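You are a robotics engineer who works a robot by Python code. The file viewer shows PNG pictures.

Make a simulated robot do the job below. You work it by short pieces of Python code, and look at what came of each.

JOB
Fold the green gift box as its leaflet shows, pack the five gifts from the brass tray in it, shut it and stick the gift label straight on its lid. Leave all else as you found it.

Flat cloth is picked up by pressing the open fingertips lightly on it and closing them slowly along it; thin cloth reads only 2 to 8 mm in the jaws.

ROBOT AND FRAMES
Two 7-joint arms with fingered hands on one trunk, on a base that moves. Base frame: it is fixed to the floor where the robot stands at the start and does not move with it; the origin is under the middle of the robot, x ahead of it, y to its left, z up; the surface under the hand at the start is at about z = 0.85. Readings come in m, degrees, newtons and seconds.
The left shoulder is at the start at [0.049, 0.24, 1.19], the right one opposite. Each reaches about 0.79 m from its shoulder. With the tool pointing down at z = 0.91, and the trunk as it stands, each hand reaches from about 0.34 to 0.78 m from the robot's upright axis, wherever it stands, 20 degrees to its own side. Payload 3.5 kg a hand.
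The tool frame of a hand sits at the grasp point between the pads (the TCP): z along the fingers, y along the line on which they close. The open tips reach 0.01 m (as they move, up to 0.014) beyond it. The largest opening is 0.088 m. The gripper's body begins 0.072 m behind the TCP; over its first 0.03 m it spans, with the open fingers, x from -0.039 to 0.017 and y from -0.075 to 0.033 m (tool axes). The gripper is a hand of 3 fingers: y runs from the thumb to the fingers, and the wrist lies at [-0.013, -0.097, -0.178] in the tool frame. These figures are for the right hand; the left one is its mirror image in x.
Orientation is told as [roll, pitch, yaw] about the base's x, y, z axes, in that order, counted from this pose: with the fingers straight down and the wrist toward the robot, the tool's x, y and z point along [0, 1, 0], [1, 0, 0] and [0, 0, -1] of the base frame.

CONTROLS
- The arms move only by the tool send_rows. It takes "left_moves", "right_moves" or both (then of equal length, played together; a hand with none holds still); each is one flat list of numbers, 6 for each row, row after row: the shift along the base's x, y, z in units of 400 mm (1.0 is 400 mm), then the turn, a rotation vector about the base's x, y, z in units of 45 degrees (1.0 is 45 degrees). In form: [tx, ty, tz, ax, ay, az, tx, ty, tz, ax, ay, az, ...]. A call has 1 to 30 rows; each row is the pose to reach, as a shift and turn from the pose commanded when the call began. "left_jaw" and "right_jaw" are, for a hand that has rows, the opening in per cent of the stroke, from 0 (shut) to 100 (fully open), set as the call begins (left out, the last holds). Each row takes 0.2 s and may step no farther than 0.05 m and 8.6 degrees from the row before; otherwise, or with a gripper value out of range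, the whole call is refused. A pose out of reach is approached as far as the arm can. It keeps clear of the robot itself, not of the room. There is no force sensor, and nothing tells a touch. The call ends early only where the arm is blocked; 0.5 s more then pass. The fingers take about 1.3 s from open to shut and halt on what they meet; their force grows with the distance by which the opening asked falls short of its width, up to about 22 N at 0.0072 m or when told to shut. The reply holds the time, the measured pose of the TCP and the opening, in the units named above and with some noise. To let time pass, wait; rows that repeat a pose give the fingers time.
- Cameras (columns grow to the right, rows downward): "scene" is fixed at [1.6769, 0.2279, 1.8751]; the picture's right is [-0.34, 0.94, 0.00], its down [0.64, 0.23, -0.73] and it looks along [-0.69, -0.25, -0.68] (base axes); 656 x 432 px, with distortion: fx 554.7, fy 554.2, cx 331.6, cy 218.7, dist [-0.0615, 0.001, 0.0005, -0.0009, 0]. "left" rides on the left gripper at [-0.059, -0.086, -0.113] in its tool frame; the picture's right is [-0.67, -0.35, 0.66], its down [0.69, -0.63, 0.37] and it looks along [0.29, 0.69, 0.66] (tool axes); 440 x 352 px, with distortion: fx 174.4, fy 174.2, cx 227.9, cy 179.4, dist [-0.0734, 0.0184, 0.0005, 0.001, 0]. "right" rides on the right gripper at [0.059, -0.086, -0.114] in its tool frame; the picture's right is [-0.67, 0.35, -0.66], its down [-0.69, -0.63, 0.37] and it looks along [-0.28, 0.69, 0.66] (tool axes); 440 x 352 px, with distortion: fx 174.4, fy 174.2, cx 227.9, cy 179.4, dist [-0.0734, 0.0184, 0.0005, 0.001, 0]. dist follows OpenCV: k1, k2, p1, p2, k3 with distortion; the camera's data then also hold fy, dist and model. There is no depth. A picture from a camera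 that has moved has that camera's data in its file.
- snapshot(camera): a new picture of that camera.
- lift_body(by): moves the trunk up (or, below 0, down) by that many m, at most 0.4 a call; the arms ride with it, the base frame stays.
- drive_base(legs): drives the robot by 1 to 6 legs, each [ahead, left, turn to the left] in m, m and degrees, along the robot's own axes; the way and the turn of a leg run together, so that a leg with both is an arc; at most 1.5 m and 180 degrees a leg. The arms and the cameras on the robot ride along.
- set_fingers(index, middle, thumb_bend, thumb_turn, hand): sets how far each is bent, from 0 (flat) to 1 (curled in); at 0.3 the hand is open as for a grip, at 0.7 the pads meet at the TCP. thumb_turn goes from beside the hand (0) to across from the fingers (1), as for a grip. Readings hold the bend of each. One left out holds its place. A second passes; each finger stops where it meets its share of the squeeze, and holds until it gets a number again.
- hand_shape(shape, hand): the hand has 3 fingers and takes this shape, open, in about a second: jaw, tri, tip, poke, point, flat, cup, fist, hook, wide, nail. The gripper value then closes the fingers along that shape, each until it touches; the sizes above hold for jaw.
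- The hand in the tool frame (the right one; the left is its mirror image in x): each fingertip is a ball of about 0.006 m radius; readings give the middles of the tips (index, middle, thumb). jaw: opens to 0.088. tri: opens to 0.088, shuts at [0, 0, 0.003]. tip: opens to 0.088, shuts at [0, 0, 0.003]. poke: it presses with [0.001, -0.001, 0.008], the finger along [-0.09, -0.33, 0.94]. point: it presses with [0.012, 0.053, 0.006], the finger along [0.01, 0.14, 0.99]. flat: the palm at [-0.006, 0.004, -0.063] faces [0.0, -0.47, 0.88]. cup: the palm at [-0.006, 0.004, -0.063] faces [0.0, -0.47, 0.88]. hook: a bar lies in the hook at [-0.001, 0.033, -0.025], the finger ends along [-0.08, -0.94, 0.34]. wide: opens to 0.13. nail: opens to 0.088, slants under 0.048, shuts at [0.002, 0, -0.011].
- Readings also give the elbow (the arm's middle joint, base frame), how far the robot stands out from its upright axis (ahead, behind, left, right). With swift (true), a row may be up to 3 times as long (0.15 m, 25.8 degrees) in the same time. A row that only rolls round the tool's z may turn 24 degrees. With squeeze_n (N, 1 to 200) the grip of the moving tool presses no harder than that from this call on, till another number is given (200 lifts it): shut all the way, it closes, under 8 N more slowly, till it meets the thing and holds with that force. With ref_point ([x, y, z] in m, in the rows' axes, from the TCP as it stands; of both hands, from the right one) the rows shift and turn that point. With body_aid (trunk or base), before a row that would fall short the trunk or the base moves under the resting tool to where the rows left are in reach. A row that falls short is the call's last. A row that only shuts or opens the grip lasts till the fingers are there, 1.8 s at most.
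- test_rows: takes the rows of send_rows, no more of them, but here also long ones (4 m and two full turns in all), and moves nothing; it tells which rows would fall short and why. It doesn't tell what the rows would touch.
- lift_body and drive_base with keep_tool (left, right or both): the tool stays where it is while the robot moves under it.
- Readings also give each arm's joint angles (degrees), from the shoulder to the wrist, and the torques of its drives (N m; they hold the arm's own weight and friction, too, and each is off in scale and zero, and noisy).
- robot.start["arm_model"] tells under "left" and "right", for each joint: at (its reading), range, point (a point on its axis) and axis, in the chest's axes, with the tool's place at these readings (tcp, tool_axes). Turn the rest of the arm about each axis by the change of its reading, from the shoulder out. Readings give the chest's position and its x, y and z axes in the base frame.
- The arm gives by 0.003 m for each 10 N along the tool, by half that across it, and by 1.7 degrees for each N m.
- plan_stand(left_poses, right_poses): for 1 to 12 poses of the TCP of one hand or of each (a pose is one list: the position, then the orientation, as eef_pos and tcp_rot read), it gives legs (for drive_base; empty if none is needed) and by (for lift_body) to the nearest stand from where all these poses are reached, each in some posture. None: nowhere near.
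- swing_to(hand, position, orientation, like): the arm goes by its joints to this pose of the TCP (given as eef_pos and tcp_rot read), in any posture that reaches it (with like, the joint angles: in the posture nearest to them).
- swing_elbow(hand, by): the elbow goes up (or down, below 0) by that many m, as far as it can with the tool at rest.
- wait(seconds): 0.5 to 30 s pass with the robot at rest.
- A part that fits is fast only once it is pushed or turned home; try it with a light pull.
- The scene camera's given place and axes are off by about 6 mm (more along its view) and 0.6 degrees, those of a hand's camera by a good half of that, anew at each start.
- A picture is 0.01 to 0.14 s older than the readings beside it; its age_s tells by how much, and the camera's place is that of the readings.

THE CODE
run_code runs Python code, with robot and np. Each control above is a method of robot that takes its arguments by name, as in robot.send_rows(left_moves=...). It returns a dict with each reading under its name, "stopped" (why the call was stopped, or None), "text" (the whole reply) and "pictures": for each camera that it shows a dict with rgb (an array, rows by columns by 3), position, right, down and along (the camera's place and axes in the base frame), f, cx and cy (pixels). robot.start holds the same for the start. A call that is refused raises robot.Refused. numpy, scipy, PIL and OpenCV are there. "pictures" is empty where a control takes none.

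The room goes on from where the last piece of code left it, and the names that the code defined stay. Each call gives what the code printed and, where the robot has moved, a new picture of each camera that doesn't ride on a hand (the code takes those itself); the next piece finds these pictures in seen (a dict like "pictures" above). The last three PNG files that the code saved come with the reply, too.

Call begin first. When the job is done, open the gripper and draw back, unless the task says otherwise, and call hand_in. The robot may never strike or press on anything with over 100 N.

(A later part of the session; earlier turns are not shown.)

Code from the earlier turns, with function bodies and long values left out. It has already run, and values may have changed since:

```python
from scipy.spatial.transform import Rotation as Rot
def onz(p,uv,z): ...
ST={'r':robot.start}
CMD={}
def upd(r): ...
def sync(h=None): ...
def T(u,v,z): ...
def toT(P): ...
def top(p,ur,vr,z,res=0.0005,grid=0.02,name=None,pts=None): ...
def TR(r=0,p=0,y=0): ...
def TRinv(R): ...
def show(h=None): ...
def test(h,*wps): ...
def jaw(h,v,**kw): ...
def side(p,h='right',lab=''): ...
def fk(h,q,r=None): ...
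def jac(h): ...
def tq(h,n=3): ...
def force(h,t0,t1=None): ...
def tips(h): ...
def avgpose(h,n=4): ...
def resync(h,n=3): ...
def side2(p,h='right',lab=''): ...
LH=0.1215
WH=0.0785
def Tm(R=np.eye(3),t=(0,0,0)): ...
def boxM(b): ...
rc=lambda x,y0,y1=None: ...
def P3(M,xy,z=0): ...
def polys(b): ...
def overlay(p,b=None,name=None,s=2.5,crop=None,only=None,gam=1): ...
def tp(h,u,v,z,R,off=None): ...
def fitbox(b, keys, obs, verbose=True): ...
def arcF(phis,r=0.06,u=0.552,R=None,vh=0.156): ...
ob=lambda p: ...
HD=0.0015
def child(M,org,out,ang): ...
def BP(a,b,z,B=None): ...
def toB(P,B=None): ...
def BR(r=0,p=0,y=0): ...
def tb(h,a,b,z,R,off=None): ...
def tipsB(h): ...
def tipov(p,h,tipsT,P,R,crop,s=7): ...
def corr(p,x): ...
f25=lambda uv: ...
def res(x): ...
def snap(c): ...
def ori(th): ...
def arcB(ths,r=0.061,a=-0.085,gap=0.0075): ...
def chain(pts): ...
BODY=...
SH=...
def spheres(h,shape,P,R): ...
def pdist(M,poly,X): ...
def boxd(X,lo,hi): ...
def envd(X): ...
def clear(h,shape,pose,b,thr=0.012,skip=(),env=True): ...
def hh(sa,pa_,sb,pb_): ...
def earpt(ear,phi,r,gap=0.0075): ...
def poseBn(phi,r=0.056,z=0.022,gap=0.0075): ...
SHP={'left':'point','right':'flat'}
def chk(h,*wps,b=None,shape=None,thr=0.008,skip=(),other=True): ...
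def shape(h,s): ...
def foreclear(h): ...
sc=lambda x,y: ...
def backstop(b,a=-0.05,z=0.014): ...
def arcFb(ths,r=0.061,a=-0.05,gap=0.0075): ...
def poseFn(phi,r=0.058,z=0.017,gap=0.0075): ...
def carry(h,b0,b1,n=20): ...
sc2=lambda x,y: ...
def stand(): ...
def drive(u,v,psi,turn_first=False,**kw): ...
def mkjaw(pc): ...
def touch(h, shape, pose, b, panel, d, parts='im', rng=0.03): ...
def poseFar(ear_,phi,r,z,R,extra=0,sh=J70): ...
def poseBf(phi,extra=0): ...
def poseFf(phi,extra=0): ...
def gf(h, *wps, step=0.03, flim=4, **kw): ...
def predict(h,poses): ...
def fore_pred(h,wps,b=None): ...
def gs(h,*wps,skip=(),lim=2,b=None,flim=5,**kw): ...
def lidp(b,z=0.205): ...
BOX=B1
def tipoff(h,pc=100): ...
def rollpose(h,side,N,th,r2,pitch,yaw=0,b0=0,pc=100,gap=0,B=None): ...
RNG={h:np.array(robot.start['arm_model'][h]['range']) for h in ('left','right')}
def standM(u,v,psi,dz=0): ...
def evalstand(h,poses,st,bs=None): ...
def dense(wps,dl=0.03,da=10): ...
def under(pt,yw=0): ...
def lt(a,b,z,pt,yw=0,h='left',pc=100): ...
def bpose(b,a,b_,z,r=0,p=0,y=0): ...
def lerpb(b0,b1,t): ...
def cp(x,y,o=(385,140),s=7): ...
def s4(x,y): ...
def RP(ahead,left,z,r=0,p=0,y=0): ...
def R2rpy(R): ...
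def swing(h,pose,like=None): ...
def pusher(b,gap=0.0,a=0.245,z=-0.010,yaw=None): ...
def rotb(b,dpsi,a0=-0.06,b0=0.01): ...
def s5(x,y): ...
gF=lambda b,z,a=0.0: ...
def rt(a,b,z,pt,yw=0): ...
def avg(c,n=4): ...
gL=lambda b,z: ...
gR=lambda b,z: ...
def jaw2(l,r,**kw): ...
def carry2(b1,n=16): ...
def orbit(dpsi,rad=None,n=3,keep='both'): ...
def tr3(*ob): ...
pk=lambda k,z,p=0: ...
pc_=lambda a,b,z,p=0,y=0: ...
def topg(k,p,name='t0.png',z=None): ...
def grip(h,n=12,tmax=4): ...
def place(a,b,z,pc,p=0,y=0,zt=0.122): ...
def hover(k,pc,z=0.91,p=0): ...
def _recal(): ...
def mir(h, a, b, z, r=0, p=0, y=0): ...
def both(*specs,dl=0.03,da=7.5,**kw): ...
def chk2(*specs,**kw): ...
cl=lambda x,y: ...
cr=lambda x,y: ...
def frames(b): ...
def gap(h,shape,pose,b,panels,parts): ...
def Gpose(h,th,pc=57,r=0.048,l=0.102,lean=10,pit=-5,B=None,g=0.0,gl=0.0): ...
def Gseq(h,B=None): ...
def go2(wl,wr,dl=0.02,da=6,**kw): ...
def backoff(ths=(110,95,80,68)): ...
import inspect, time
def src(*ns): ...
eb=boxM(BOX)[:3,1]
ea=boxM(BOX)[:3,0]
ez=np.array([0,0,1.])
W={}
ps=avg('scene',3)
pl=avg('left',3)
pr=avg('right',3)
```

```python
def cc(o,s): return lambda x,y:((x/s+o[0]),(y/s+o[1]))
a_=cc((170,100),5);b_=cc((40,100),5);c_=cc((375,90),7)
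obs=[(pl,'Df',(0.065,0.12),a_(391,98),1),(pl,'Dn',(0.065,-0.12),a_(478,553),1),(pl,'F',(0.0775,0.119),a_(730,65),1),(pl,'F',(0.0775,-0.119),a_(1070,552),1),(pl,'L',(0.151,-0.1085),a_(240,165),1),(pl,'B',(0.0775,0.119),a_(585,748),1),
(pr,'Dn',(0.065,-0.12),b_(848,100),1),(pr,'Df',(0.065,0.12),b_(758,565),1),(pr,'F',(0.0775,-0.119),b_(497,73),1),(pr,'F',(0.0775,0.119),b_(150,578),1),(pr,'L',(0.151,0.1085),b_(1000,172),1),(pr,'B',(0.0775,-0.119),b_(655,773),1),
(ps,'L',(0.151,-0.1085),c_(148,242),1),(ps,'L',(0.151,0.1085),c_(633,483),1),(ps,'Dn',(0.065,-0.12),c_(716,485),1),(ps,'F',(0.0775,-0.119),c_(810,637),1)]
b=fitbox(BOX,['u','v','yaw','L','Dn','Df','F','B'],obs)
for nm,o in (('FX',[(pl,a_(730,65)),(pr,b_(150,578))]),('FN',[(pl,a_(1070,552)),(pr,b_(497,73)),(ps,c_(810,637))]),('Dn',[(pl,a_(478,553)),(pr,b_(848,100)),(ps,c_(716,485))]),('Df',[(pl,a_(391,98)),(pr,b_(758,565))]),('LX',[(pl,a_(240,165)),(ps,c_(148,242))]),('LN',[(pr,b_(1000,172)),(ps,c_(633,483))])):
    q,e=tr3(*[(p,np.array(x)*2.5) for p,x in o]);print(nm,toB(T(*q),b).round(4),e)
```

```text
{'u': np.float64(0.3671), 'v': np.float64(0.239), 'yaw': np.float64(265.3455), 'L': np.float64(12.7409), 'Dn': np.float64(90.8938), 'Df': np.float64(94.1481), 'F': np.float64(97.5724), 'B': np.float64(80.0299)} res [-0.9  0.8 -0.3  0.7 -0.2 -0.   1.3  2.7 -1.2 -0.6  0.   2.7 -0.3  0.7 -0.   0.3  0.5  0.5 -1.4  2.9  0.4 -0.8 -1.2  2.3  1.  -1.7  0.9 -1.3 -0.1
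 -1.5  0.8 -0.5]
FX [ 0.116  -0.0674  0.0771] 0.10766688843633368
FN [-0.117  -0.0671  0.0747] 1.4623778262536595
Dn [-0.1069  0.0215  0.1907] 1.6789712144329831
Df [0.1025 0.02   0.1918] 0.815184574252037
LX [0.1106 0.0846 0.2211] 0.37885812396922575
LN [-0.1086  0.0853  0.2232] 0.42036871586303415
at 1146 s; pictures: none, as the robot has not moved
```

```python
b=fitbox(dict(BOX,B=90),['u','v','yaw','L','Dn','Df','F'],obs)
for nm,o in (('FX',[(pl,a_(730,65)),(pr,b_(150,578))]),('FN',[(pl,a_(1070,552)),(pr,b_(497,73)),(ps,c_(810,637))]),('BN',[(pl,a_(585,748)),(pr,b_(752,290))]),('BX',[(pl,a_(480,295)),(pr,b_(655,773))]),('Dn',[(pl,a_(478,553)),(pr,b_(848,100)),(ps,c_(716,485))]),('Df',[(pl,a_(391,98)),(pr,b_(758,565))]),('LX',[(pl,a_(240,165)),(ps,c_(148,242))]),('LN',[(pr,b_(1000,172)),(ps,c_(633,483))])):
    q,e=tr3(*[(p,np.array(x)*2.5) for p,x in o]);print(nm,toB(T(*q),b).round(4),e)
for p,x in ((pl,a_(1168,630)),(pl,a_(703,786)),(pr,b_(57,655)),(pr,b_(525,805)),(ps,c_(80,695)),(ps,c_(556,972))):
    print(toB(onz(p,np.array(x)-0.5,0.851),b).round(4))
overlay(pl,b,'b.png',s=5,crop=(170,100,420,280),gam=0.65);overlay(pr,b,'c.png',s=5,crop=(40,100,290,280),gam=0.65)
overlay(ps,b,'a.png',s=7,crop=(375,90,505,240),gam=0.7)
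```

```text
{'u': np.float64(0.3804), 'v': np.float64(0.2379), 'yaw': np.float64(265.3298), 'L': np.float64(2.9544), 'Dn': np.float64(90.6861), 'Df': np.float64(93.8665), 'F': np.float64(87.6647)} res [-1.1  0.3 -0.6  0.6 -0.4 -0.3  1.1  2.5 -1.5 -1.  -0.3  2.7 -0.1  0.2  0.2  0.1  0.8  0.2 -1.2  2.7  0.7 -1.2 -0.9  2.2  1.2 -2.1  1.1 -1.8  0.1
 -1.8  0.8 -0.7]
FX [ 0.116  -0.0807  0.0771] 0.10766688843633368
FN [-0.117  -0.0805  0.0747] 1.4623778262536595
BN [-0.1174  0.0681  0.0813] 1.5176725455449909
BX [0.1156 0.0749 0.0762] 1.365834313451562
Dn [-0.1069  0.0082  0.1907] 1.6789712144329831
Df [0.1025 0.0067 0.1918] 0.815184574252037
LX [0.1105 0.0713 0.2211] 0.37885812396922575
LN [-0.1086  0.0719  0.2232] 0.42036871586303415
[-0.1178 -0.079  -0.002 ]
[-0.1168  0.0812 -0.002 ]
[ 0.1175 -0.0788 -0.002 ]
[ 0.1166  0.0785 -0.002 ]
[ 0.1188  0.0777 -0.002 ]
[-0.1193  0.0761 -0.002 ]
at 1146 s; pictures: b.png, c.png, a.png
```

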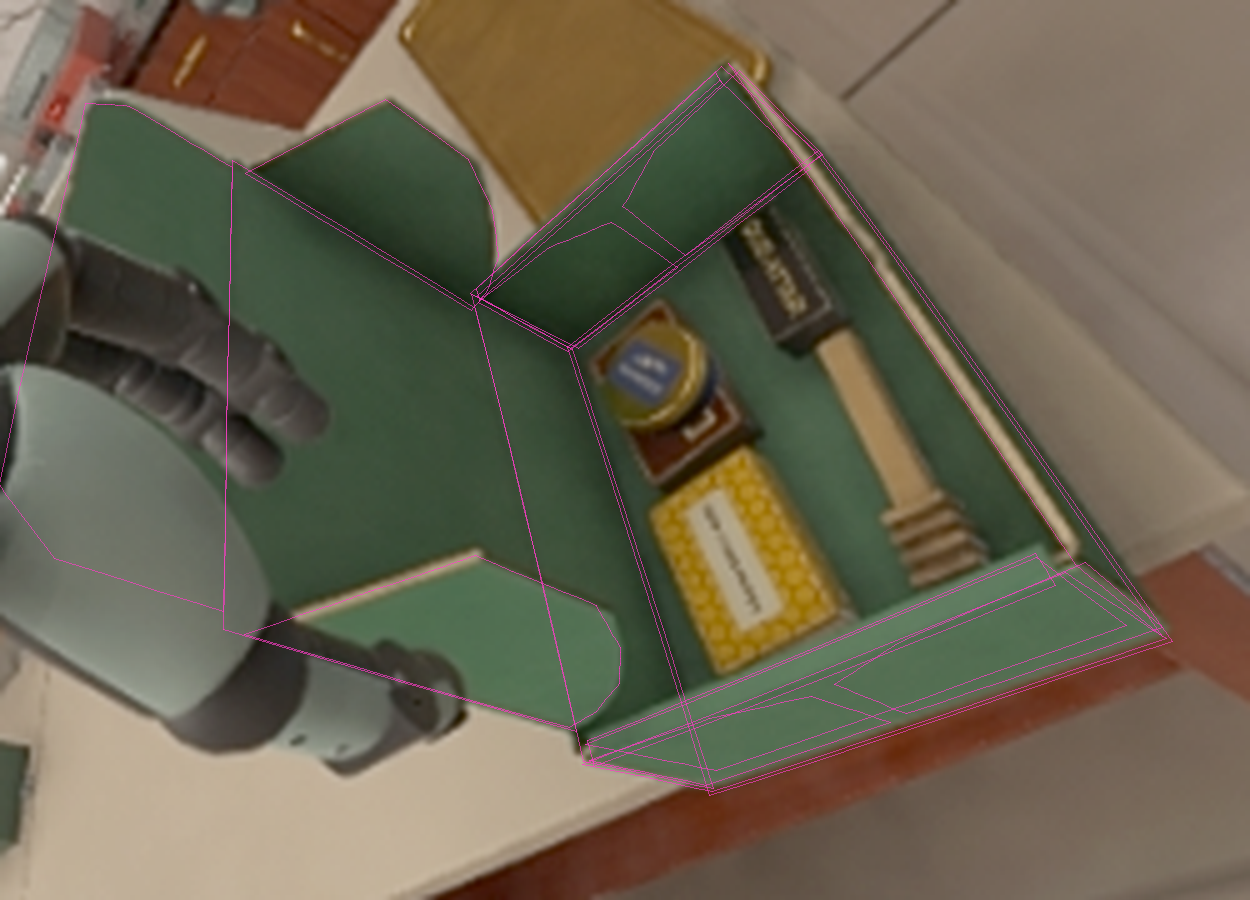

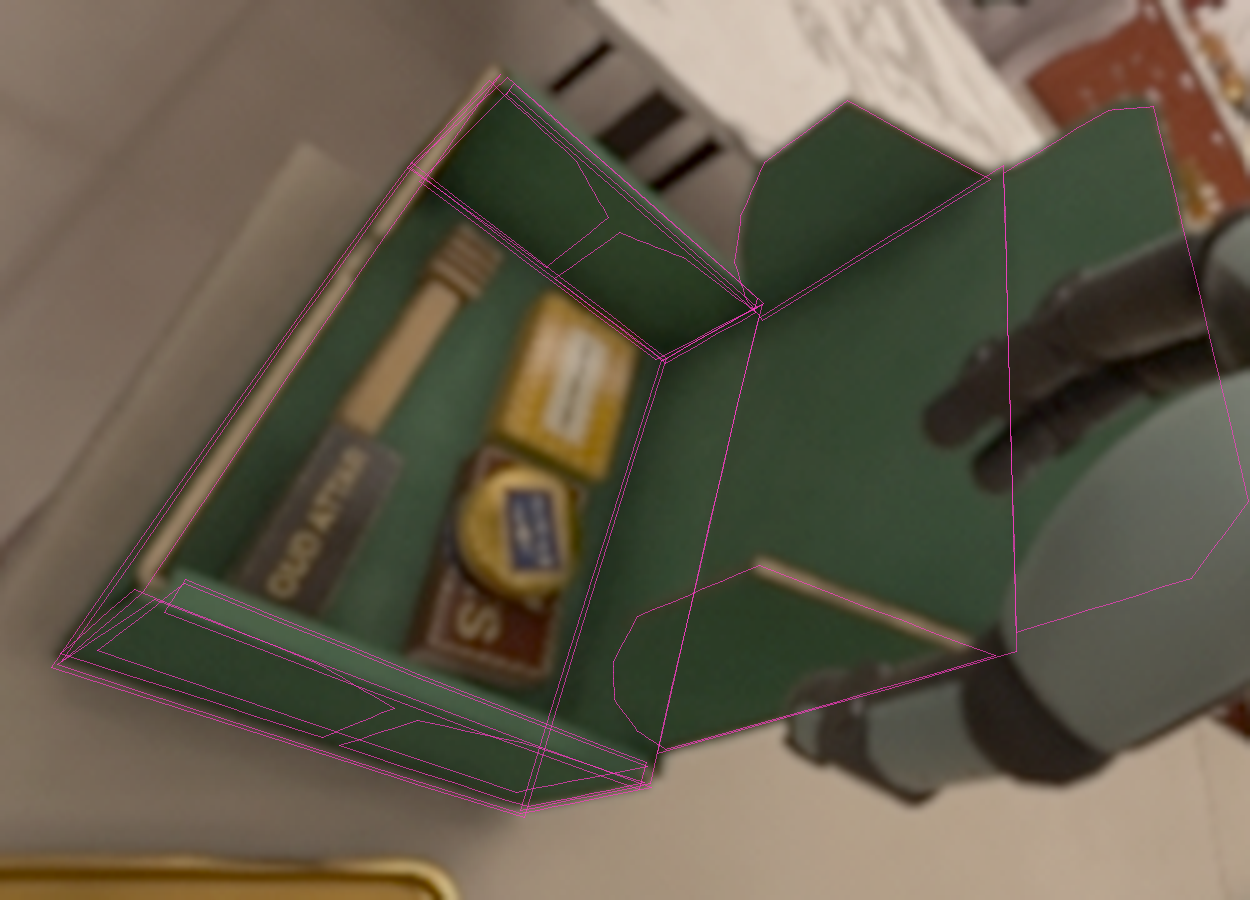

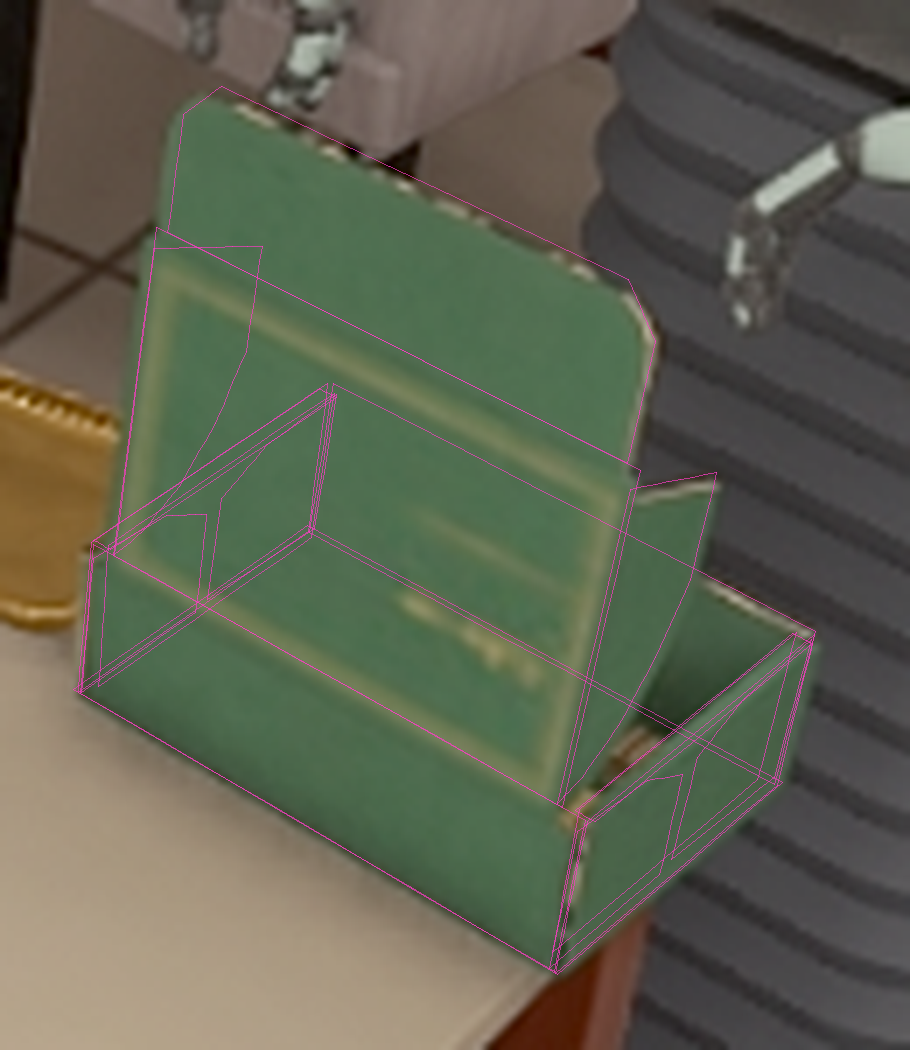

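```python
BOX.update({k:float(b[k]) for k in ('u','v','yaw','L','Dn','Df','F','B')})
def pinchK(L,K,pit,r=0.05,a=0.0,B=None):
    bb=dict(B or BOX,L=L,K=K);M=frames(bb)['K'];R=TR(0,-pit,90+bb['yaw'])
    c=(M@np.array([r,-a,-0.0015,1]))[:3]
    return (c-R@np.array([0,0,0.003]),R),bb
def thumbK(L,K,pit,pc,r=0.042,a=0.0,B=None,g=0.0):
    bb=dict(B or BOX,L=L,K=K);M=frames(bb)['K'];R=TR(0,-pit,90+bb['yaw'])
    sh=mkjaw(pc);tt=np.array(SH[sh]['t'][-1][:3])*0.001
    c=(M@np.array([r,-a,-0.009-g,1]))[:3]
    return (c-R@tt,R),bb
P1=[pinchK(8,K,min(60,8+K)) for K in (0,15,30,45,60,80,100)]
P2=[thumbK(L,K,p,60) for L,K,p in ((8,65,-15),(20,75,-10),(35,90,0),(50,100,12),(64,102,24),(72,98,25))]
for (P,R),bb in P1+P2: print(toB(P).round(3),clear('right','jaw60' if bb['L']>8 or bb['K']==65 else 'shut',(P,R),bb,0.012))
def bstop(pit,yw,z=0.06,a=0.0,sh='shut',roll=0):
    P=mir('left',-a,0.095,z,roll,-pit,yw)
    return touch('left',sh,P,BOX,'B',-boxM(BOX)[:3,1],parts='imt')
for pit,yw in ((45,120),(30,120),(45,105),(20,110),(30,135),(60,110)):
    P=bstop(pit,yw);print(pit,yw,toB(P[0]).round(3),clear('left','shut',P,dict(BOX,L=0),0.02))
```

```text
[0.    0.05  0.278] [('i', 'K', -7), ('m', 'K', -5), ('t', 'K', -6)]
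[0.    0.037 0.274] [('i', 'K', -7), ('m', 'K', -6), ('t', 'K', -6)]
[0.    0.025 0.267] [('i', 'K', -7), ('m', 'K', -5), ('t', 'K', -6)]
[0.    0.015 0.257] [('i', 'K', -7), ('m', 'K', -5), ('t', 'K', -6)]
[0.    0.009 0.246] [('i', 'K', -7), ('m', 'K', -5), ('t', 'K', -6)]
[0.    0.005 0.229] [('i', 'K', -7), ('m', 'K', -5), ('t', 'K', -8)]
[0.    0.007 0.212] [('i', 'K', -7), ('m', 'K', -5), ('t', 'K', -7)]
[-0.     0.052  0.237] [('t', 'K', 0)]
[-0.     0.017  0.217] [('i', 'L', 9), ('m', 'L', 10), ('t', 'K', 0)]
[-0.    -0.014  0.183] [('i', 'L', 3), ('m', 'L', 4), ('t', 'K', 0)]
[-0.    -0.032  0.148] [('i', 'L', 0), ('m', 'L', 1), ('t', 'K', 0)]
[-0.    -0.045  0.118] [('i', 'L', -1), ('m', 'L', 0), ('t', 'K', 0)]
[-0.    -0.05   0.097] [('i', 'L', -7), ('m', 'L', -6), ('t', 'F', -1), ('t', 'K', 0)]
45 120 [0.    0.091 0.06 ] [('palm', 'L', 12), ('i', 'B', 0), ('i', 'L', 3), ('m', 'B', 13), ('m', 'L', 13), ('t', 'B', 7), ('t', 'L', 15)]
30 120 [0.    0.091 0.06 ] [('palm', 'L', 3), ('i', 'B', 0), ('i', 'L', 0), ('m', 'B', 10), ('m', 'L', 8), ('t', 'B', 7), ('t', 'L', 13)]
45 105 [0.    0.091 0.06 ] [('wrist', 'L', 20), ('wrist', 'Dn', 20), ('palm', 'L', 4), ('cam', 'B', 12), ('cam', 'Bn', 13), ('cam', 'N', 9), ('cam', 'N1', 9), ('cam', 'N2', 18), ('i', 'B', 0), ('i', 'L', 1), ('m', 'B', 14), ('m', 'L', 14), ('t', 'B', 7), ('t', 'L', 11)]
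20 110 [-0.     0.092  0.06 ] [('wrist', 'L', 19), ('palm', 'L', -3), ('cam', 'L', 3), ('cam', 'Dn', 3), ('i', 'B', 0), ('i', 'L', -2), ('m', 'B', 12), ('m', 'L', 9), ('t', 'B', 7), ('t', 'L', 10)]
30 135 [-0.     0.091  0.06 ] [('palm', 'L', 5), ('i', 'B', 0), ('i', 'L', 1), ('m', 'B', 7), ('m', 'L', 4), ('t', 'B', 6), ('t', 'L', 14)]
60 110 [-0.     0.092  0.06 ] [('palm', 'L', 12), ('cam', 'B', 13), ('cam', 'Bn', 13), ('cam', 'N', 11), ('i', 'B', 0), ('i', 'L', 4), ('m', 'B', 14), ('m', 'L', 15), ('t', 'B', 7), ('t', 'L', 16)]
at 1146 s; pictures: none, as the robot has not moved
```

```python
def bflat(ang=8,tilt=15,z=0.058,a=0.005):
    Mb=boxM(BOX)[:3,:3]
    f=np.array([1,0,0.]);n=np.array([0,-1.,0]);zt=0.47*f+0.883*n;yt=0.883*f-0.47*n;R=np.array([np.cross(yt,zt),yt,zt]).T
    R=Mb@Rot.from_euler('z',-ang,degrees=True).as_matrix()@Rot.from_euler('y',tilt,degrees=True).as_matrix()@R
    U_,_,V_=np.linalg.svd(R);R=U_@V_
    P=BP(a,0.095,z)-R@np.array([0,0.08,-0.012])
    return touch('left','flat',(P,R),BOX,'B',-Mb[:,1],parts='im')
opts={'flat':bflat(),'s45':bstop(45,120),'s50':bstop(50,112),'s30r':bstop(30,110,roll=15)}
for k,P in opts.items(): print(k,toB(P[0]).round(3),clear('left','flat' if k=='flat' else 'shut',P,dict(BOX,L=0),0.02))
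w1=dense([p for p,_ in P1]);w2=dense([p for p,_ in P2])
for st in ((-0.047,0.276,-4.7,0),(-0.12,0.4,-20,0),(-0.12,0.5,-30,0),(-0.05,0.5,-30,0),(-0.08,0.45,-25,0),(-0.08,0.45,-25,-0.08),(-0.05,0.55,-40,0),(-0.15,0.45,-30,0)):
    print(st)
    print('  R1',evalstand('right',w1,st));print('  R2',evalstand('right',w2,st))
    for k,P in opts.items(): print('  L',k,evalstand('left',[P],st)[:3])
print(RNG['left'].round().tolist(),ST['r']['stands out'],ST['r']['trunk travel left (down, up)'])
```

```text
flat [-0.064  0.048  0.075] [('i', 'B', 3), ('i', 'L', 6), ('m', 'B', 0), ('t', 'L', 13), ('t', 'Dn', 17)]
s45 [0.    0.091 0.06 ] [('palm', 'L', 12), ('i', 'B', 0), ('i', 'L', 3), ('m', 'B', 13), ('m', 'L', 13), ('t', 'B', 7), ('t', 'L', 15)]
s50 [0.    0.091 0.06 ] [('palm', 'L', 10), ('cam', 'B', 16), ('cam', 'Bn', 16), ('cam', 'N', 14), ('cam', 'N1', 16), ('i', 'B', 0), ('i', 'L', 3), ('m', 'B', 14), ('m', 'L', 14), ('t', 'B', 7), ('t', 'L', 15)]
s30r [0.    0.092 0.06 ] [('palm', 'L', 17), ('i', 'B', 0), ('i', 'L', 4), ('m', 'B', 13), ('m', 'L', 14), ('t', 'B', 7), ('t', 'L', 14)]
(-0.047, 0.276, -4.7, 0)
  R1 (array([108.,  45.,  55.,  24.,  96.,  34.,  27.]), {}, array([ 0.23, -0.03,  1.2 ]), array([ 0.19, -0.04,  1.14]))
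  R2 (array([95., 44., 51., 28., 73., 39., 20.]), {}, array([ 0.25, -0.03,  1.26]), array([ 0.2 , -0.03,  1.15]))
  L flat (array([112.,  37.,  16.,  -1., -77.,  33., 164.]), {}, array([0.3 , 0.55, 1.26]))
  L s45 (array([  82.,   18., -234.,  -56., -433.,  -70.,  155.]), {'B': 48, 'N': 46, 'N1': 47, 'L': 28, 'Dn': 28}, array([0.21, 0.5 , 1.1 ]))
  L s50 (array([-178., -558., -799., -202., -581., -441., -517.]), {'B': 33, 'Bn': 37, 'N': 31, 'N1': 32, 'N2': 37, 'L': 4, 'Dn': -7, 'K': 32}, array([0.21, 0.38, 1.14]))
  L s30r (array([103.,  32.,   9.,  10., -74.,  60.,  97.]), {'L': -23, 'Dn': -24, 'K': 5}, array([0.16, 0.39, 1.09]))
(-0.12, 0.4, -20, 0)
  R1 (array([101.,  42.,  78.,  41., 105.,  74.,  55.]), {}, array([0.09, 0.05, 1.23]), array([-0.  ,  0.03,  1.11]))
  R2 (array([89., 35., 69., 43., 78., 73., 63.]), {}, array([0.12, 0.1 , 1.28]), array([0.01, 0.01, 1.14]))
  L flat (array([  -91.,   -46.,  -612., -1293.,  -191.,    32.,  -214.]), {}, array([0.2 , 0.47, 1.23]))
  L s45 (array([  35.,   51.,  -63.,   50., -142., -120.,  146.]), {}, array([0.14, 0.87, 1.36]))
  L s50 (array([-1309.,  -686.,   -88.,  -354., -3244.,  -251., -2734.]), {'L': 41, 'Dn': 41}, array([-0.17,  0.61,  1.62]))
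  L s30r (array([ 101.,   38.,   23.,  -80., -112.,  -27.,  148.]), {'L': 26, 'Dn': 26, 'K': 30}, array([0.27, 0.52, 1.26]))
(-0.12, 0.5, -30, 0)
  R1 (array([ 96.,  36.,  95.,  50., 102.,  89.,  75.]), {}, array([0.04, 0.13, 1.25]), array([-0.09,  0.16,  1.06]))
  R2 (array([ 64., -19.,  91., -72., -37.,  87.,  64.]), {}, array([0.09, 0.25, 1.31]), array([0.04, 0.43, 1.25]))
  L flat (array([ -535.,    -7., -1201., -2565.,  -258.,  -627.,  -270.]), {}, array([0.04, 0.98, 1.31]))
  L s45 (array([ -82.,  -21., -700.,   64., -841., -273., -481.]), {'B': 46, 'N': 45, 'N1': 46, 'L': 13, 'Dn': 13, 'K': 39}, array([0.08, 0.47, 1.17]))
  L s50 (array([ 89.,  48.,  30.,  35., -73.,  64.,  73.]), {}, array([0.32, 0.77, 1.33]))
  L s30r (array([-994., -312., -994., -898.,   98., -818.,  -52.]), {'L': 15, 'Dn': 17, 'K': 4}, array([0.02, 0.5 , 1.59]))
(-0.05, 0.5, -30, 0)
  R1 (array([ 90.,  47.,  95.,  33., 100.,  78.,  74.]), {}, array([0.07, 0.08, 1.23]), array([-0.08,  0.13,  1.06]))
  R2 (array([92., 43., 79., 35., 74., 73., 84.]), {}, array([0.11, 0.12, 1.27]), array([-0.06,  0.07,  1.12]))
  L flat (array([110.,  41.,  35.,  14., -64.,  65., 171.]), {}, array([0.39, 0.66, 1.24]))
  L s45 (array([ 98.,  45.,  33.,  33., -65.,  74.,  70.]), {}, array([0.4 , 0.72, 1.31]))
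  L s50 (array([111.,  57.,  43.,  53., -55., 102.,  55.]), {'L': 45, 'Dn': 45}, array([0.26, 0.52, 1.13]))
  L s30r (array([107.,  29.,  27.,  -5., -64.,  64., 101.]), {}, array([0.38, 0.6 , 1.27]))
(-0.08, 0.45, -25, 0)
  R1 (array([100.,  47.,  85.,  35., 103.,  74.,  62.]), {}, array([0.09, 0.06, 1.23]), array([-0.04,  0.06,  1.09]))
  R2 (array([91., 41., 72., 37., 76., 72., 72.]), {}, array([0.12, 0.1 , 1.27]), array([-0.02,  0.03,  1.13]))
  L flat (array([  79.,   46., -102.,    5.,  -80.,  153.,  100.]), {'L': 44, 'Dn': 41}, array([0.22, 0.43, 1.19]))
  L s45 (array([  87.,   -9.,   32., -123.,  -91.,   -7.,  151.]), {'L': 48, 'Dn': 48}, array([0.3 , 0.54, 1.19]))
  L s50 (array([-838.,  -28., -204.,   62., -366., -475., -259.]), {'B': 40, 'Bn': 43, 'N': 38, 'N1': 40, 'N2': 46, 'L': 20, 'Dn': 19}, array([-0.22,  0.46,  1.36]))
  L s30r (array([ 88.,  37.,  -0.,  18., -93.,  53.,  84.]), {}, array([0.28, 0.63, 1.13]))
(-0.08, 0.45, -25, -0.08)
  R1 (array([92., 51., 82., 28., 90., 70., 64.]), {}, array([0.1 , 0.05, 1.21]), array([-0.  ,  0.02,  1.06]))
  R2 (array([82., 44., 72., 27., 64., 66., 68.]), {}, array([0.13, 0.1 , 1.25]), array([0.01, 0.01, 1.1 ]))
  L flat (array([104.,  43.,  34.,  12., -69.,  55., 164.]), {}, array([0.35, 0.63, 1.18]))
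  L s45 (array([ 97.,  47.,  35.,  28., -67.,  66.,  80.]), {}, array([0.35, 0.67, 1.23]))
  L s50 (array([108.,  18.,  60., -33., -66.,  37., 101.]), {}, array([0.32, 0.58, 1.13]))
  L s30r (array([ 87.,  48.,  33.,  38., -55.,  80.,  92.]), {}, array([0.35, 0.7 , 1.28]))
(-0.05, 0.55, -40, 0)
  R1 (array([ 89.,  32.,  95.,  45.,  97.,  89., 111.]), {}, array([0.04, 0.15, 1.24]), array([-0.1 ,  0.25,  1.04]))
  R2 (array([ 86.,  29.,  82.,  38.,  73.,  80., 105.]), {}, array([0.09, 0.22, 1.29]), array([-0.1 ,  0.14,  1.11]))
  L flat (array([109.,  61.,  40.,  45., -54.,  96., 154.]), {}, array([0.33, 0.58, 1.14]))
  L s45 (array([106.,  62.,  33.,  54., -63., 101.,  53.]), {'L': 47, 'Dn': 47}, array([0.28, 0.55, 1.12]))
  L s50 (array([118.,  48.,  62.,  25., -46.,  87.,  70.]), {'L': 41, 'Dn': 41}, array([0.26, 0.5 , 1.15]))
  L s30r (array([110.,   1.,  62., -72., -51.,  32., 112.]), {'L': 48, 'Dn': 48}, array([0.35, 0.56, 1.18]))
(-0.15, 0.45, -30, 0)
  R1 (array([ 92.,  30.,  90.,  53., 105.,  92.,  62.]), {}, array([0.04, 0.13, 1.26]), array([-0.08,  0.12,  1.09]))
  R2 (array([82., 15., 87., 14., 93., 81., 97.]), {}, array([0.04, 0.14, 1.24]), array([-0.08,  0.1 ,  1.1 ]))
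  L flat (array([-1132.,  -577.,  -573.,  -509., -1538.,   117.,  -419.]), {}, array([0.18, 0.8 , 1.2 ]))
  L s45 (array([ -617.,   -50.,  -442., -2638.,  -384.,   -92., -2021.]), {}, array([0.21, 0.79, 1.17]))
  L s50 (array([-1381.,  -893.,  -930.,  -961., -1099.,  -540., -1151.]), {}, array([0.02, 0.94, 1.42]))
  L s30r (array([ -18.,  -17.,  -11., -169.,  -79.,  -38.,   91.]), {}, array([0.22, 0.81, 1.41]))
[[-66.0, 170.0], [-23.0, 147.0], [-147.0, 147.0], [2.0, 144.0], [-164.0, 164.0], [-164.0, 164.0], [-172.0, 172.0]] [0.444, 0.265, 0.555, 0.549] [-0.386, 0.069]
at 1146 s; pictures: none, as the robot has not moved
```

```python
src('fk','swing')
QN=np.array([40,55,-25,120,70,-95,60.])
def ikb(h,pose,st=None,seed=None,mg=10):
    P,R=pose
    D=standM(*stand())@np.linalg.inv(standM(*st)) if st else np.eye(4);Di=np.linalg.inv(D)
    P=D[:3,:3]@P+D[:3,3];R=D[:3,:3]@R
    q=np.array(QN if seed is None else seed,float);lo=RNG[h][:,0]+mg;hi=RNG[h][:,1]-mg;q=np.clip(q,lo,hi)
    for it in range(60):
        p,Rt,pts,axs=fk(h,q);e=np.r_[P-p,0.2*Rot.from_matrix(R@Rt.T).as_rotvec()];ne=np.linalg.norm(e)
        if ne<5e-4:break
        e*=min(1,0.08/ne)
        J=np.c_[np.cross(axs,p-pts),0.2*axs].T;dq=J.T@np.linalg.solve(J@J.T+4e-4*np.eye(6),e)
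        lock=((q<=lo)&(dq<0))|((q>=hi)&(dq>0))
        if lock.any():
            J[:,lock]=0;dq=J.T@np.linalg.solve(J@J.T+4e-4*np.eye(6),e)
        q=np.clip(q+np.degrees(dq),lo,hi)
    return ne,q,Di[:3,:3]@pts[3]+Di[:3,3]
t0=time.time()
for st in ((-0.047,0.276,-4.7,0),(-0.08,0.45,-25,-0.05),(-0.05,0.5,-30,-0.05)):
  for k,P in opts.items():
    for sd in (QN,[40,55,-25,100,-70,95,-60],[20,55,-60,60,140,-60,0],[20,55,-60,60,-100,60,100]):
        e,q,el=ikb('left',P,st,sd)
        if e<0.002:print(st,k,q.round(),toT(el).round(2))
print(time.time()-t0)
```

```text
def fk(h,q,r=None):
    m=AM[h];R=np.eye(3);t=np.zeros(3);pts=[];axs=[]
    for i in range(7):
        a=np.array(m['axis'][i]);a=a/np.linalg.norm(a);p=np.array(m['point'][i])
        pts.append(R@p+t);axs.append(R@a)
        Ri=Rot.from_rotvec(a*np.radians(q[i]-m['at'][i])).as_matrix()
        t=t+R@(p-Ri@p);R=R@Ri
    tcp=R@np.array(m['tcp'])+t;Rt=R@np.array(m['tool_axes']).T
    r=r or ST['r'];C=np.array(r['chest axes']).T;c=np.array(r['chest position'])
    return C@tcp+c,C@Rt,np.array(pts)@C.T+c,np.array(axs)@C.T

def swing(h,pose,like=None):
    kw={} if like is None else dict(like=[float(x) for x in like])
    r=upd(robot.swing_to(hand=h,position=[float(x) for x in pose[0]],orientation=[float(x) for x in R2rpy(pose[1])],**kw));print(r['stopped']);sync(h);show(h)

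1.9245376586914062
at 1146 s; pictures: none, as the robot has not moved
```

```python
p,Rt,pts,axs=fk('left',np.array(ST['r']['left_joint angles']));print(np.array([toT(x) for x in pts]).round(3),toT(p).round(3))
t0=time.time();cands=[]
for sh in ('shut','jaw','flat'):
  for a0 in (-0.08,-0.04):
    for yw in (45,60,75,90,105):
      for pit in (-50,-30,-10,10,30,50):
        for roll in (-30,0,30,60,90):
            R=mir('left',0,0,0,roll,-pit,yw)[1]
            tt=np.array(SH[sh]['i'][-1][:3])*0.001*[-1,1,1];t2=np.array(SH[sh]['m'][-1][:3])*0.001*[-1,1,1]
            eb=boxM(BOX)[:3,1];tip=tt if (R@tt)@eb<(R@t2)@eb else t2
            P=(BP(a0,0.0815+0.006,0.055)-R@tip,R)
            c=clear('left',sh,P,dict(BOX,L=2),0.008)
            bad=[x for x in c if not (x[0] in 'im' and ((x[1] in('B','Bn') and x[2]>=-1) or (x[1]=='L' and x[2]>=3)))]
            if not bad:cands.append((sh,a0,yw,pit,roll,P))
print(len(cands),time.time()-t0)
for st in ((-0.1,0.33,-12,-0.03),(-0.06,0.5,-30,-0.05)):
  print(st)
  for sh,a0,yw,pit,roll,P in cands:
    e,q,el=ikb('left',P,st,None,15)
    if e<0.002:print(sh,a0,yw,pit,roll,q.round(),toT(el).round(2))
print(time.time()-t0)
```

```text
[[-0.019  0.444  1.311]
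 [-0.001  0.509  1.315]
 [ 0.045  0.582  1.288]
 [ 0.175  0.738  1.225]
 [ 0.241  0.669  1.232]
 [ 0.327  0.497  1.263]
 [ 0.344  0.459  1.227]] [0.375 0.374 1.109]
152 13.948111057281494
(-0.1, 0.33, -12, -0.03)
jaw -0.08 45 -10 30 [ 47.  28. -33.  54. 104. -81.   9.] [0.22 0.6  1.12]
jaw -0.08 60 -10 30 [ 59.  21. -35.  25. 115. -92. -14.] [0.25 0.54 1.16]
jaw -0.08 60 10 30 [ 50.  23. -30.  30. 126. -83. -35.] [0.23 0.57 1.13]
(-0.06, 0.5, -30, -0.05)
jaw -0.08 45 -30 60 [ 43.  28. -25.  54. 115. -88.  46.] [0.32 0.67 1.08]
jaw -0.08 45 -30 90 [ 35.  23. -15.  50. 129. -82.  45.] [0.29 0.67 1.05]
jaw -0.08 45 -10 30 [ 37.  32. -30.  78.  87. -74.  39.] [0.31 0.7  1.07]
jaw -0.08 45 -10 60 [ 33.  28. -21.  61. 115. -73.  22.] [0.29 0.7  1.05]
jaw -0.08 45 -10 90 [ 34.  20. -12.  40. 141. -85.  16.] [0.28 0.66 1.04]
jaw -0.08 45 10 60 [ 29.  25. -19.  58. 127. -64. -11.] [0.27 0.7  1.03]
jaw -0.08 45 30 60 [ 31.  20. -16.  41. 148. -73. -45.] [0.27 0.67 1.03]
jaw -0.08 60 -10 30 [ 44.  31. -32.  65. 102. -81.  18.] [0.33 0.68 1.09]
jaw -0.08 60 -10 60 [ 49.  24. -24.  31. 130. -93.   7.] [0.33 0.63 1.1 ]
jaw -0.08 60 10 30 [ 33.  34. -30.  71. 106. -60.  -7.] [0.3  0.72 1.06]
jaw -0.08 60 10 60 [ 49.  20. -20.  17. 143. -94. -22.] [0.32 0.61 1.1 ]
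jaw -0.08 75 -10 30 [ 53.  27. -35.  46. 114. -91.  -1.] [0.34 0.63 1.12]
jaw -0.08 75 10 30 [ 44.  30. -31.  50. 123. -78. -24.] [0.33 0.67 1.09]
jaw -0.08 75 30 30 [ 41.  26. -28.  37. 144. -78. -54.] [0.31 0.66 1.07]
jaw -0.04 105 10 0 [ 54.  25. -39.  42. 118. -76. -56.] [0.34 0.62 1.12]
flat -0.08 45 -50 60 [  52.   29.  -32.   52.  125. -104.   73.] [0.34 0.65 1.12]
flat -0.08 60 -50 60 [  67.   20.  -39.   17.  135. -119.   52.] [0.34 0.56 1.18]
flat -0.08 60 -50 90 [  51.   27.  -28.   37.  141. -107.   68.] [0.34 0.64 1.11]
flat -0.08 60 -30 90 [  43.   27.  -23.   40.  144. -102.   44.] [0.32 0.66 1.08]
flat -0.08 60 -10 90 [  46.   20.  -11.   17.  149. -113.   18.] [0.32 0.62 1.09]
flat -0.04 45 -50 60 [  57.   23.  -32.   43.  122. -103.   70.] [0.34 0.6  1.13]
flat -0.04 45 -50 90 [ 40.  24. -21.  59. 120. -85.  78.] [0.31 0.66 1.07]
flat -0.04 60 -50 90 [  58.   20.  -26.   23.  137. -106.   63.] [0.34 0.59 1.13]
flat -0.04 60 -30 90 [  48.   21.  -22.   31.  141. -100.   42.] [0.32 0.62 1.09]
24.81940007209778
at 1146 s; pictures: none, as the robot has not moved
```

```python
t0=time.time()
for st in ((0.03,0.6,-45,-0.06),):
  print(st)
  for sh,a0,yw,pit,roll,P in cands:
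    if a0<-0.05:continue
    e,q,el=ikb('left',P,st,None,22)
    if e<0.002:print(sh,a0,yw,pit,roll,q.round(),toT(el).round(2))
  P1=[pinchK(8,K,min(60,8+K),a=-0.04) for K in (0,15,30,45,60,80,100)]
  P2=[thumbK(L,K,p,60,a=-0.04) for L,K,p in ((8,65,-15),(20,75,-10),(35,90,0),(50,100,12),(64,102,24),(72,98,25))]
  q=None
  for P,_ in P1+P2:
    e,q,el=ikb('right',P,st,q,10);print(round(e,4),q.round(),toT(el).round(2))
print(time.time()-t0)
```

```text
(0.03, 0.6, -45, -0.06)
shut -0.04 105 50 0 [ 60.  39. -98.  58.  31.  56.  17.] [0.48 0.66 1.14]
jaw -0.04 90 -10 30 [ 51.  28. -36.  55. 112. -90.   6.] [0.45 0.63 1.1 ]
jaw -0.04 90 10 30 [ 41.  30. -32.  59. 119. -75. -18.] [0.44 0.68 1.07]
jaw -0.04 105 -10 30 [  64.   20.  -38.   25.  122. -101.  -15.] [0.44 0.56 1.15]
jaw -0.04 105 10 0 [ 41.  37. -40.  76.  99. -60. -28.] [0.46 0.7  1.08]
jaw -0.04 105 10 30 [ 56.  22. -33.  26. 132. -96. -35.] [0.44 0.59 1.12]
flat -0.04 45 -50 60 [ 41.  30. -28.  75. 110. -92.  93.] [0.45 0.67 1.07]
flat -0.04 45 -50 90 [ 24.  26. -17.  87. 100. -70.  97.] [0.4  0.73 1.01]
flat -0.04 60 -50 60 [  50.   29.  -33.   60.  124. -102.   78.] [0.46 0.64 1.1 ]
flat -0.04 60 -50 90 [ 34.  29. -21.  71. 121. -84.  84.] [0.43 0.7  1.05]
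flat -0.04 60 -30 90 [ 25.  26. -17.  74. 122. -75.  56.] [0.4  0.73 1.01]
flat -0.04 75 -50 60 [  59.   24.  -39.   38.  133. -115.   61.] [0.45 0.6  1.13]
flat -0.04 75 -50 90 [  47.   28.  -28.   49.  138. -102.   73.] [0.45 0.65 1.09]
flat -0.04 75 -30 90 [ 38.  27. -23.  52. 141. -96.  49.] [0.43 0.68 1.06]
flat -0.04 75 -10 90 [  36.   19.   -8.   40.  142. -105.   26.] [0.41 0.66 1.04]
flat -0.04 90 -10 60 [  54.   23.  -33.   24.  141. -107.    3.] [0.44 0.6  1.11]
0.0001 [ 68.  20. -40.  91.  74. -93.  54.] [0.07 0.19 1.17]
0.0004 [ 56.  23. -39. 105.  56. -80.  52.] [0.02 0.18 1.12]
0.0004 [ 44.  24. -38. 113.  37. -63.  48.] [-0.02  0.2   1.07]
0.0 [ 32.  23. -38. 114.  15. -40.  43.] [-0.06  0.23  1.02]
0.0002 [ 25.  20. -36. 113.   4. -27.  40.] [-0.08  0.25  1.  ]
0.0 [ 23.  20. -37. 112.   2. -24.  39.] [-0.09  0.26  0.99]
0.0 [ 22.  19. -37. 109.  -1. -20.  38.] [-0.09  0.27  0.99]
0.0 [  79.   14.  -49.   67.   93. -104.   52.] [0.11 0.22 1.21]
0.0003 [  71.   21.  -49.   85.   88. -102.   58.] [0.07 0.19 1.18]
0.0004 [ 59.  27. -49. 102.  74. -92.  59.] [0.02 0.17 1.13]
0.0005 [ 45.  31. -49. 112.  54. -78.  55.] [-0.04  0.18  1.08]
0.0004 [ 32.  32. -49. 115.  33. -59.  49.] [-0.09  0.2   1.04]
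0.0 [ 29.  32. -50. 113.  28. -54.  48.] [-0.1   0.21  1.03]
1.9076416492462158
at 1146 s; pictures: none, as the robot has not moved
```

```python
def bst(sh,a0,yw,pit,roll,z=0.055,g=0.0,B=None):
    B=B or BOX
    R=mir('left',0,0,0,roll,-pit,yw)[1]
    tt=np.array(SH[sh]['i'][-1][:3])*0.001*[-1,1,1];t2=np.array(SH[sh]['m'][-1][:3])*0.001*[-1,1,1]
    eb=boxM(B)[:3,1];tip=tt if (R@tt)@eb<(R@t2)@eb else t2
    return (BP(a0,0.0815+0.006+g,z,B)-R@tip,R)
A0=-0.062
P1=[pinchK(8,K,min(60,8+K),a=A0) for K in (0,15,30,45,60,80,100)]
P2=[thumbK(L,K,p,60,a=A0) for L,K,p in ((8,65,-10),(20,75,-5),(35,90,3),(50,100,12),(64,102,24),(72,98,25))]
st=(-0.05,0.5,-30,-0.04)
for spec in (('jaw',-0.075,45,-10,30),('jaw',-0.07,50,-10,45),('jaw',-0.07,55,-20,45),('jaw',-0.065,60,-10,35),('jaw',-0.07,50,-20,60),('jaw',-0.07,60,0,30)):
    P=bst(*spec);e,q,el=ikb('left',P,st,None,12)
    print(spec,round(e,4),q.round(),toT(el).round(2),toB(P[0]).round(3),clear('left','jaw',P,dict(BOX,L=2),0.015))
    print('   hh',[round(hh('jaw',P,'jaw60',p)[0]*1000) for p,_ in P1+P2],hh('jaw',P,'jaw60',P2[-1][0]), 'lid',[clear('left','jaw',P,bb,0.01,skip=('B','Bn')) for _,bb in P2[1::2]])
q=None
for P,_ in P1+P2:
    e,q,el=ikb('right',P,st,q,10);print(round(e,4),q.round(),toT(el).round(2))
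```

```text
('jaw', -0.075, 45, -10, 30) 0.0002 [ 36.  32. -31.  79.  85. -73.  39.] [0.32 0.7  1.07] [-0.113  0.057  0.063] [('palm', 'L', 10), ('palm', 'Dn', 10), ('i', 'B', 1), ('i', 'L', 7), ('i', 'Dn', 15), ('m', 'B', 9)]
   hh [94, 89, 84, 79, 77, 78, 75, 81, 74, 67, 71, 86, 86] (np.float64(0.086), 't', 'i') lid [[('i', 'L', 7)], [('i', 'L', 7)], [('i', 'L', 7)]]
('jaw', -0.07, 50, -10, 45) 0.0001 [ 37.  29. -27.  65. 104. -74.  24.] [0.32 0.69 1.07] [-0.11   0.06   0.061] [('i', 'B', 2), ('i', 'L', 11), ('m', 'B', 8)]
   hh [121, 118, 115, 112, 110, 107, 100, 101, 92, 95, 103, 96, 90] (np.float64(0.09), 't', 'i') lid [[], [], []]
('jaw', -0.07, 55, -20, 45) 0.0002 [ 46.  27. -30.  54. 110. -87.  28.] [0.34 0.65 1.1 ] [-0.111  0.065  0.07 ] [('i', 'B', 2), ('i', 'L', 13), ('m', 'B', 7)]
   hh [92, 94, 96, 98, 98, 92, 86, 74, 75, 87, 100, 94, 91] (np.float64(0.091), 't', 'i') lid [[], [], []]
('jaw', -0.065, 60, -10, 35) 0.0001 [ 44.  28. -32.  60. 104. -80.  16.] [0.33 0.66 1.1 ] [-0.11   0.068  0.062] [('i', 'B', 1), ('i', 'L', 10), ('m', 'B', 11)]
   hh [108, 107, 104, 101, 100, 95, 88, 88, 80, 84, 94, 104, 100] (np.float64(0.1), 't', 'i') lid [[], [], []]
('jaw', -0.07, 50, -20, 60) 0.0001 [ 41.  26. -24.  52. 117. -84.  30.] [0.32 0.66 1.08] [-0.109  0.06   0.069] [('i', 'B', 2), ('i', 'L', 14), ('m', 'B', 4)]
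   hh [118, 122, 125, 127, 126, 120, 113, 98, 100, 111, 95, 87, 83] (np.float64(0.083), 't', 'i') lid [[], [], []]
('jaw', -0.07, 60, 0, 30) 0.0 [ 37.  31. -31.  69.  99. -69.   7.] [0.32 0.7  1.08] [-0.115  0.068  0.054] [('palm', 'L', 15), ('palm', 'Dn', 15), ('i', 'B', 2), ('i', 'L', 8), ('m', 'B', 12)]
   hh [133, 128, 123, 117, 114, 112, 110, 107, 103, 100, 103, 108, 108] (np.float64(0.108), 'i', 'i') lid [[('i', 'L', 8)], [('i', 'L', 8)], [('i', 'L', 8)]]
0.0001 [  68.   16.  -44.   90.   64. -100.   73.] [0.1  0.13 1.18]
0.0005 [ 60.  20. -48. 104.  44. -90.  76.] [0.07 0.11 1.14]
0.0 [ 51.  23. -52. 111.  20. -78.  80.] [0.04 0.1  1.11]
0.0 [ 42.  24. -56. 113. -10. -65.  87.] [-0.    0.11  1.07]
0.0003 [ 38.  23. -58. 111. -27. -59.  93.] [-0.02  0.11  1.06]
0.0 [ 36.  23. -59. 109. -31. -57.  96.] [-0.03  0.12  1.05]
0.0001 [ 35.  23. -60. 107. -35. -56.  98.] [-0.03  0.12  1.04]
0.0 [  75.   11.  -47.   70.   80. -104.   69.] [0.13 0.16 1.21]
0.0002 [  67.   17.  -50.   87.   75. -104.   76.] [0.1  0.13 1.18]
0.0003 [ 58.  21. -54. 102.  61. -99.  81.] [0.06 0.11 1.14]
0.0003 [ 49.  24. -58. 109.  42. -90.  82.] [0.02 0.1  1.1 ]
0.0 [ 40.  27. -64. 112.  17. -77.  85.] [-0.02  0.1   1.07]
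0.0 [ 38.  27. -66. 111.  11. -73.  86.] [-0.03  0.1   1.06]
at 1146 s; pictures: none, as the robot has not moved
```

```python
Wl=[(CMD['left'][0]+[0,0,0.07],CMD['left'][1])];Wr=[(CMD['right'][0]+[0,0,0.07],CMD['right'][1])]
print(chk('left',*Wl),chk('right',*Wr))
go2(Wl,Wr,dl=0.03)
drive(-0.05,0.5,-30)
print(ST['r']['chest position'],ST['r']['trunk travel left (down, up)'])
```

```text
{} {}
left uvz [0.3786 0.3727 1.1779] rpy [ 10.8 -11.5 -78.1] w 0.0492 err [-0.6 -0.   1.6] q [ 49  68 -37 124 104 -63   3] elb [0.19 0.74 1.27]
right uvz [0.3568 0.1089 1.1764] rpy [-10.5 -11.3  68.7] w 0.05 err [-0.5  2.9  0.1] q [ 50  67 -38 124 103 -64   4] elb [ 0.12 -0.22  1.27]
drive None [ -0.048   0.499 -29.9  ]
left uvz [0.3789 0.407  1.1782] rpy [  10.9  -11.4 -103. ] w 0.0492 err [0. 0. 0.] q [ 49  68 -37 124 104 -63   3] elb [0.36 0.82 1.27]
right uvz [0.248  0.1774 1.1773] rpy [-10.6 -11.2  43.9] w 0.05 err [0. 0. 0.] q [ 50  67 -38 124 103 -63   4] elb [-0.11 -0.02  1.27]
[0.1075, 0.4996, 1.312] [-0.386, 0.069]
at 1151 s; pictures: scene
```

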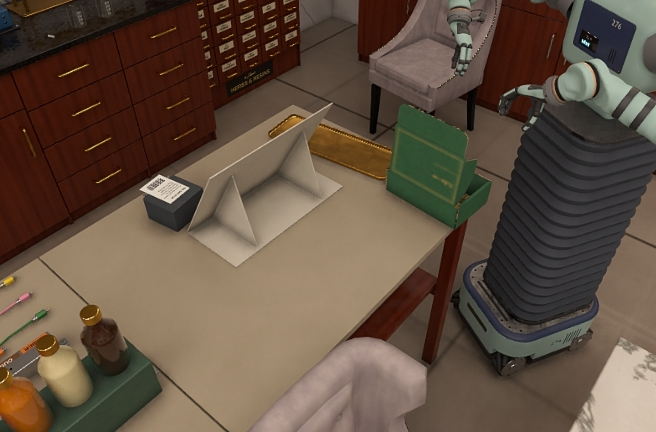

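```python
upd(robot.lift_body(by=-0.04));upd(robot.wait(seconds=0.5));sync()
jaw2(100,35);SHP['left']='jaw';SHP['right']=mkjaw(35)
BS=lambda g=0.0,B=None:bst('jaw',-0.068,52,-12,45,z=0.058,g=g,B=B)
Pb=BS();eb=boxM(BOX)[:3,1];ea=boxM(BOX)[:3,0]
pre=(Pb[0]-0.075*ea+0.022*eb+0.02*ez,Pb[1]);pre0=(pre[0]-0.02*ea+0.12*ez-0.03*eb,Pb[1])
print(chk('left',pre0,pre),fore_pred('left',[pre0,pre]))
print(test('left',pre0,pre))
```

```text
{} ({}, array([0.37, 0.75, 1.15]), array([ 47.,  52., -55.,  71., 134., -62.,  13.]))
every row is in reach
{'stopped': None, 'text': 'every row is in reach\nleft fingertips at the last pose, as now bent (base frame): [[0.597, 0.179, 0.931], [0.606, 0.183, 0.92], [0.579, 0.276, 0.949]]', 'every row is in reach': '', 'left fingertips at the last pose, as now bent (base frame)': [[0.597, 0.179, 0.931], [0.606, 0.183, 0.92], [0.579, 0.276, 0.949]], 'pictures': {}}
at 1154 s; pictures: scene
```

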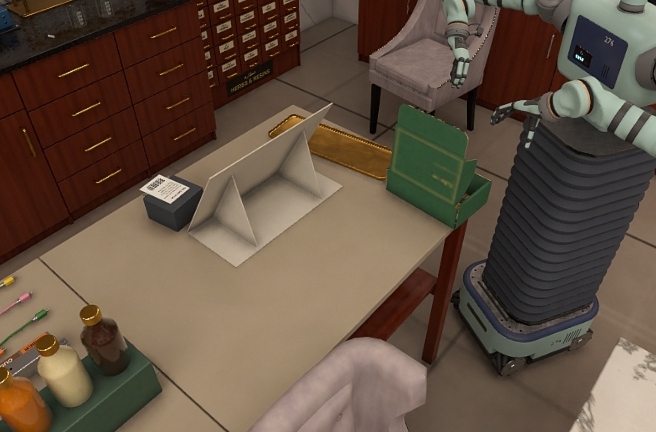

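```python
gs('left',pre0,pre)
A0=-0.062
Pk,_=pinchK(BOX['L'],0,5,a=A0)
up=(Pk[0]+0.055*ez,Pk[1])
w=[(CMD['right'][0]+0.05*ez,CMD['right'][1]),up]
print(chk('right',*w),fore_pred('right',w));print(test('right',*w)['text'])
```

```text
left uvz [0.4792 0.4148 0.9377] rpy [-45.1  11.9 -56.5] w 0.0877 err [ 0.5  0.1 -1.4] q [ 46  52 -53  71 133 -63  13] elb [0.37 0.76 1.15]
{} ({}, array([0.13, 0.1 , 1.32]), array([ 94.,  28., -66.,  85.,  85., -85.,  79.]))
every row is in reach
every row is in reach
right fingertips at the last pose, as now bent (base frame): [[0.547, 0.118, 1.187], [0.54, 0.105, 1.186], [0.505, 0.132, 1.184]]
at 1158 s; pictures: scene
```

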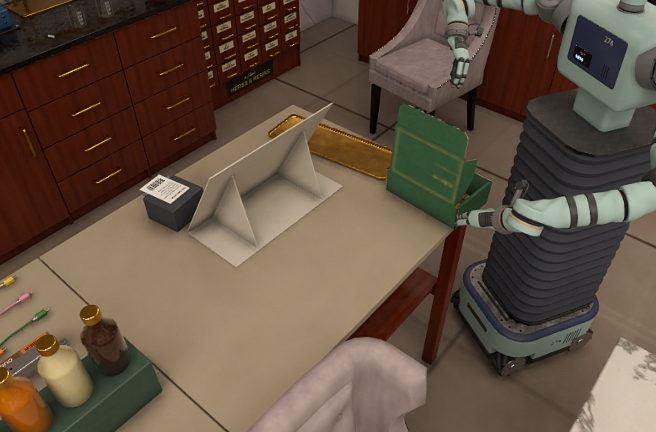

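```python
gs('right',*w)
def look(b=None,crop=(350,50,560,280),gam=0.7,n=2):
    global pl,pr,ps
    b=b or BOX
    ps=avg('scene',n);pl=avg('left',n);pr=avg('right',n)
    overlay(ps,b,'a.png',s=4,crop=crop,gam=gam);overlay(pl,b,'b.png',gam=gam);overlay(pr,b,'c.png',gam=gam)
look()
```

```text
right uvz [0.4528 0.2958 1.1878] rpy [-0.4 -5.  -4.5] w 0.0313 err [-0.3  1.6  0.1] q [ 94  28 -66  86  86 -85  80] elb [0.12 0.1  1.32]
at 1160 s; pictures: scene, a.png, b.png, c.png
```

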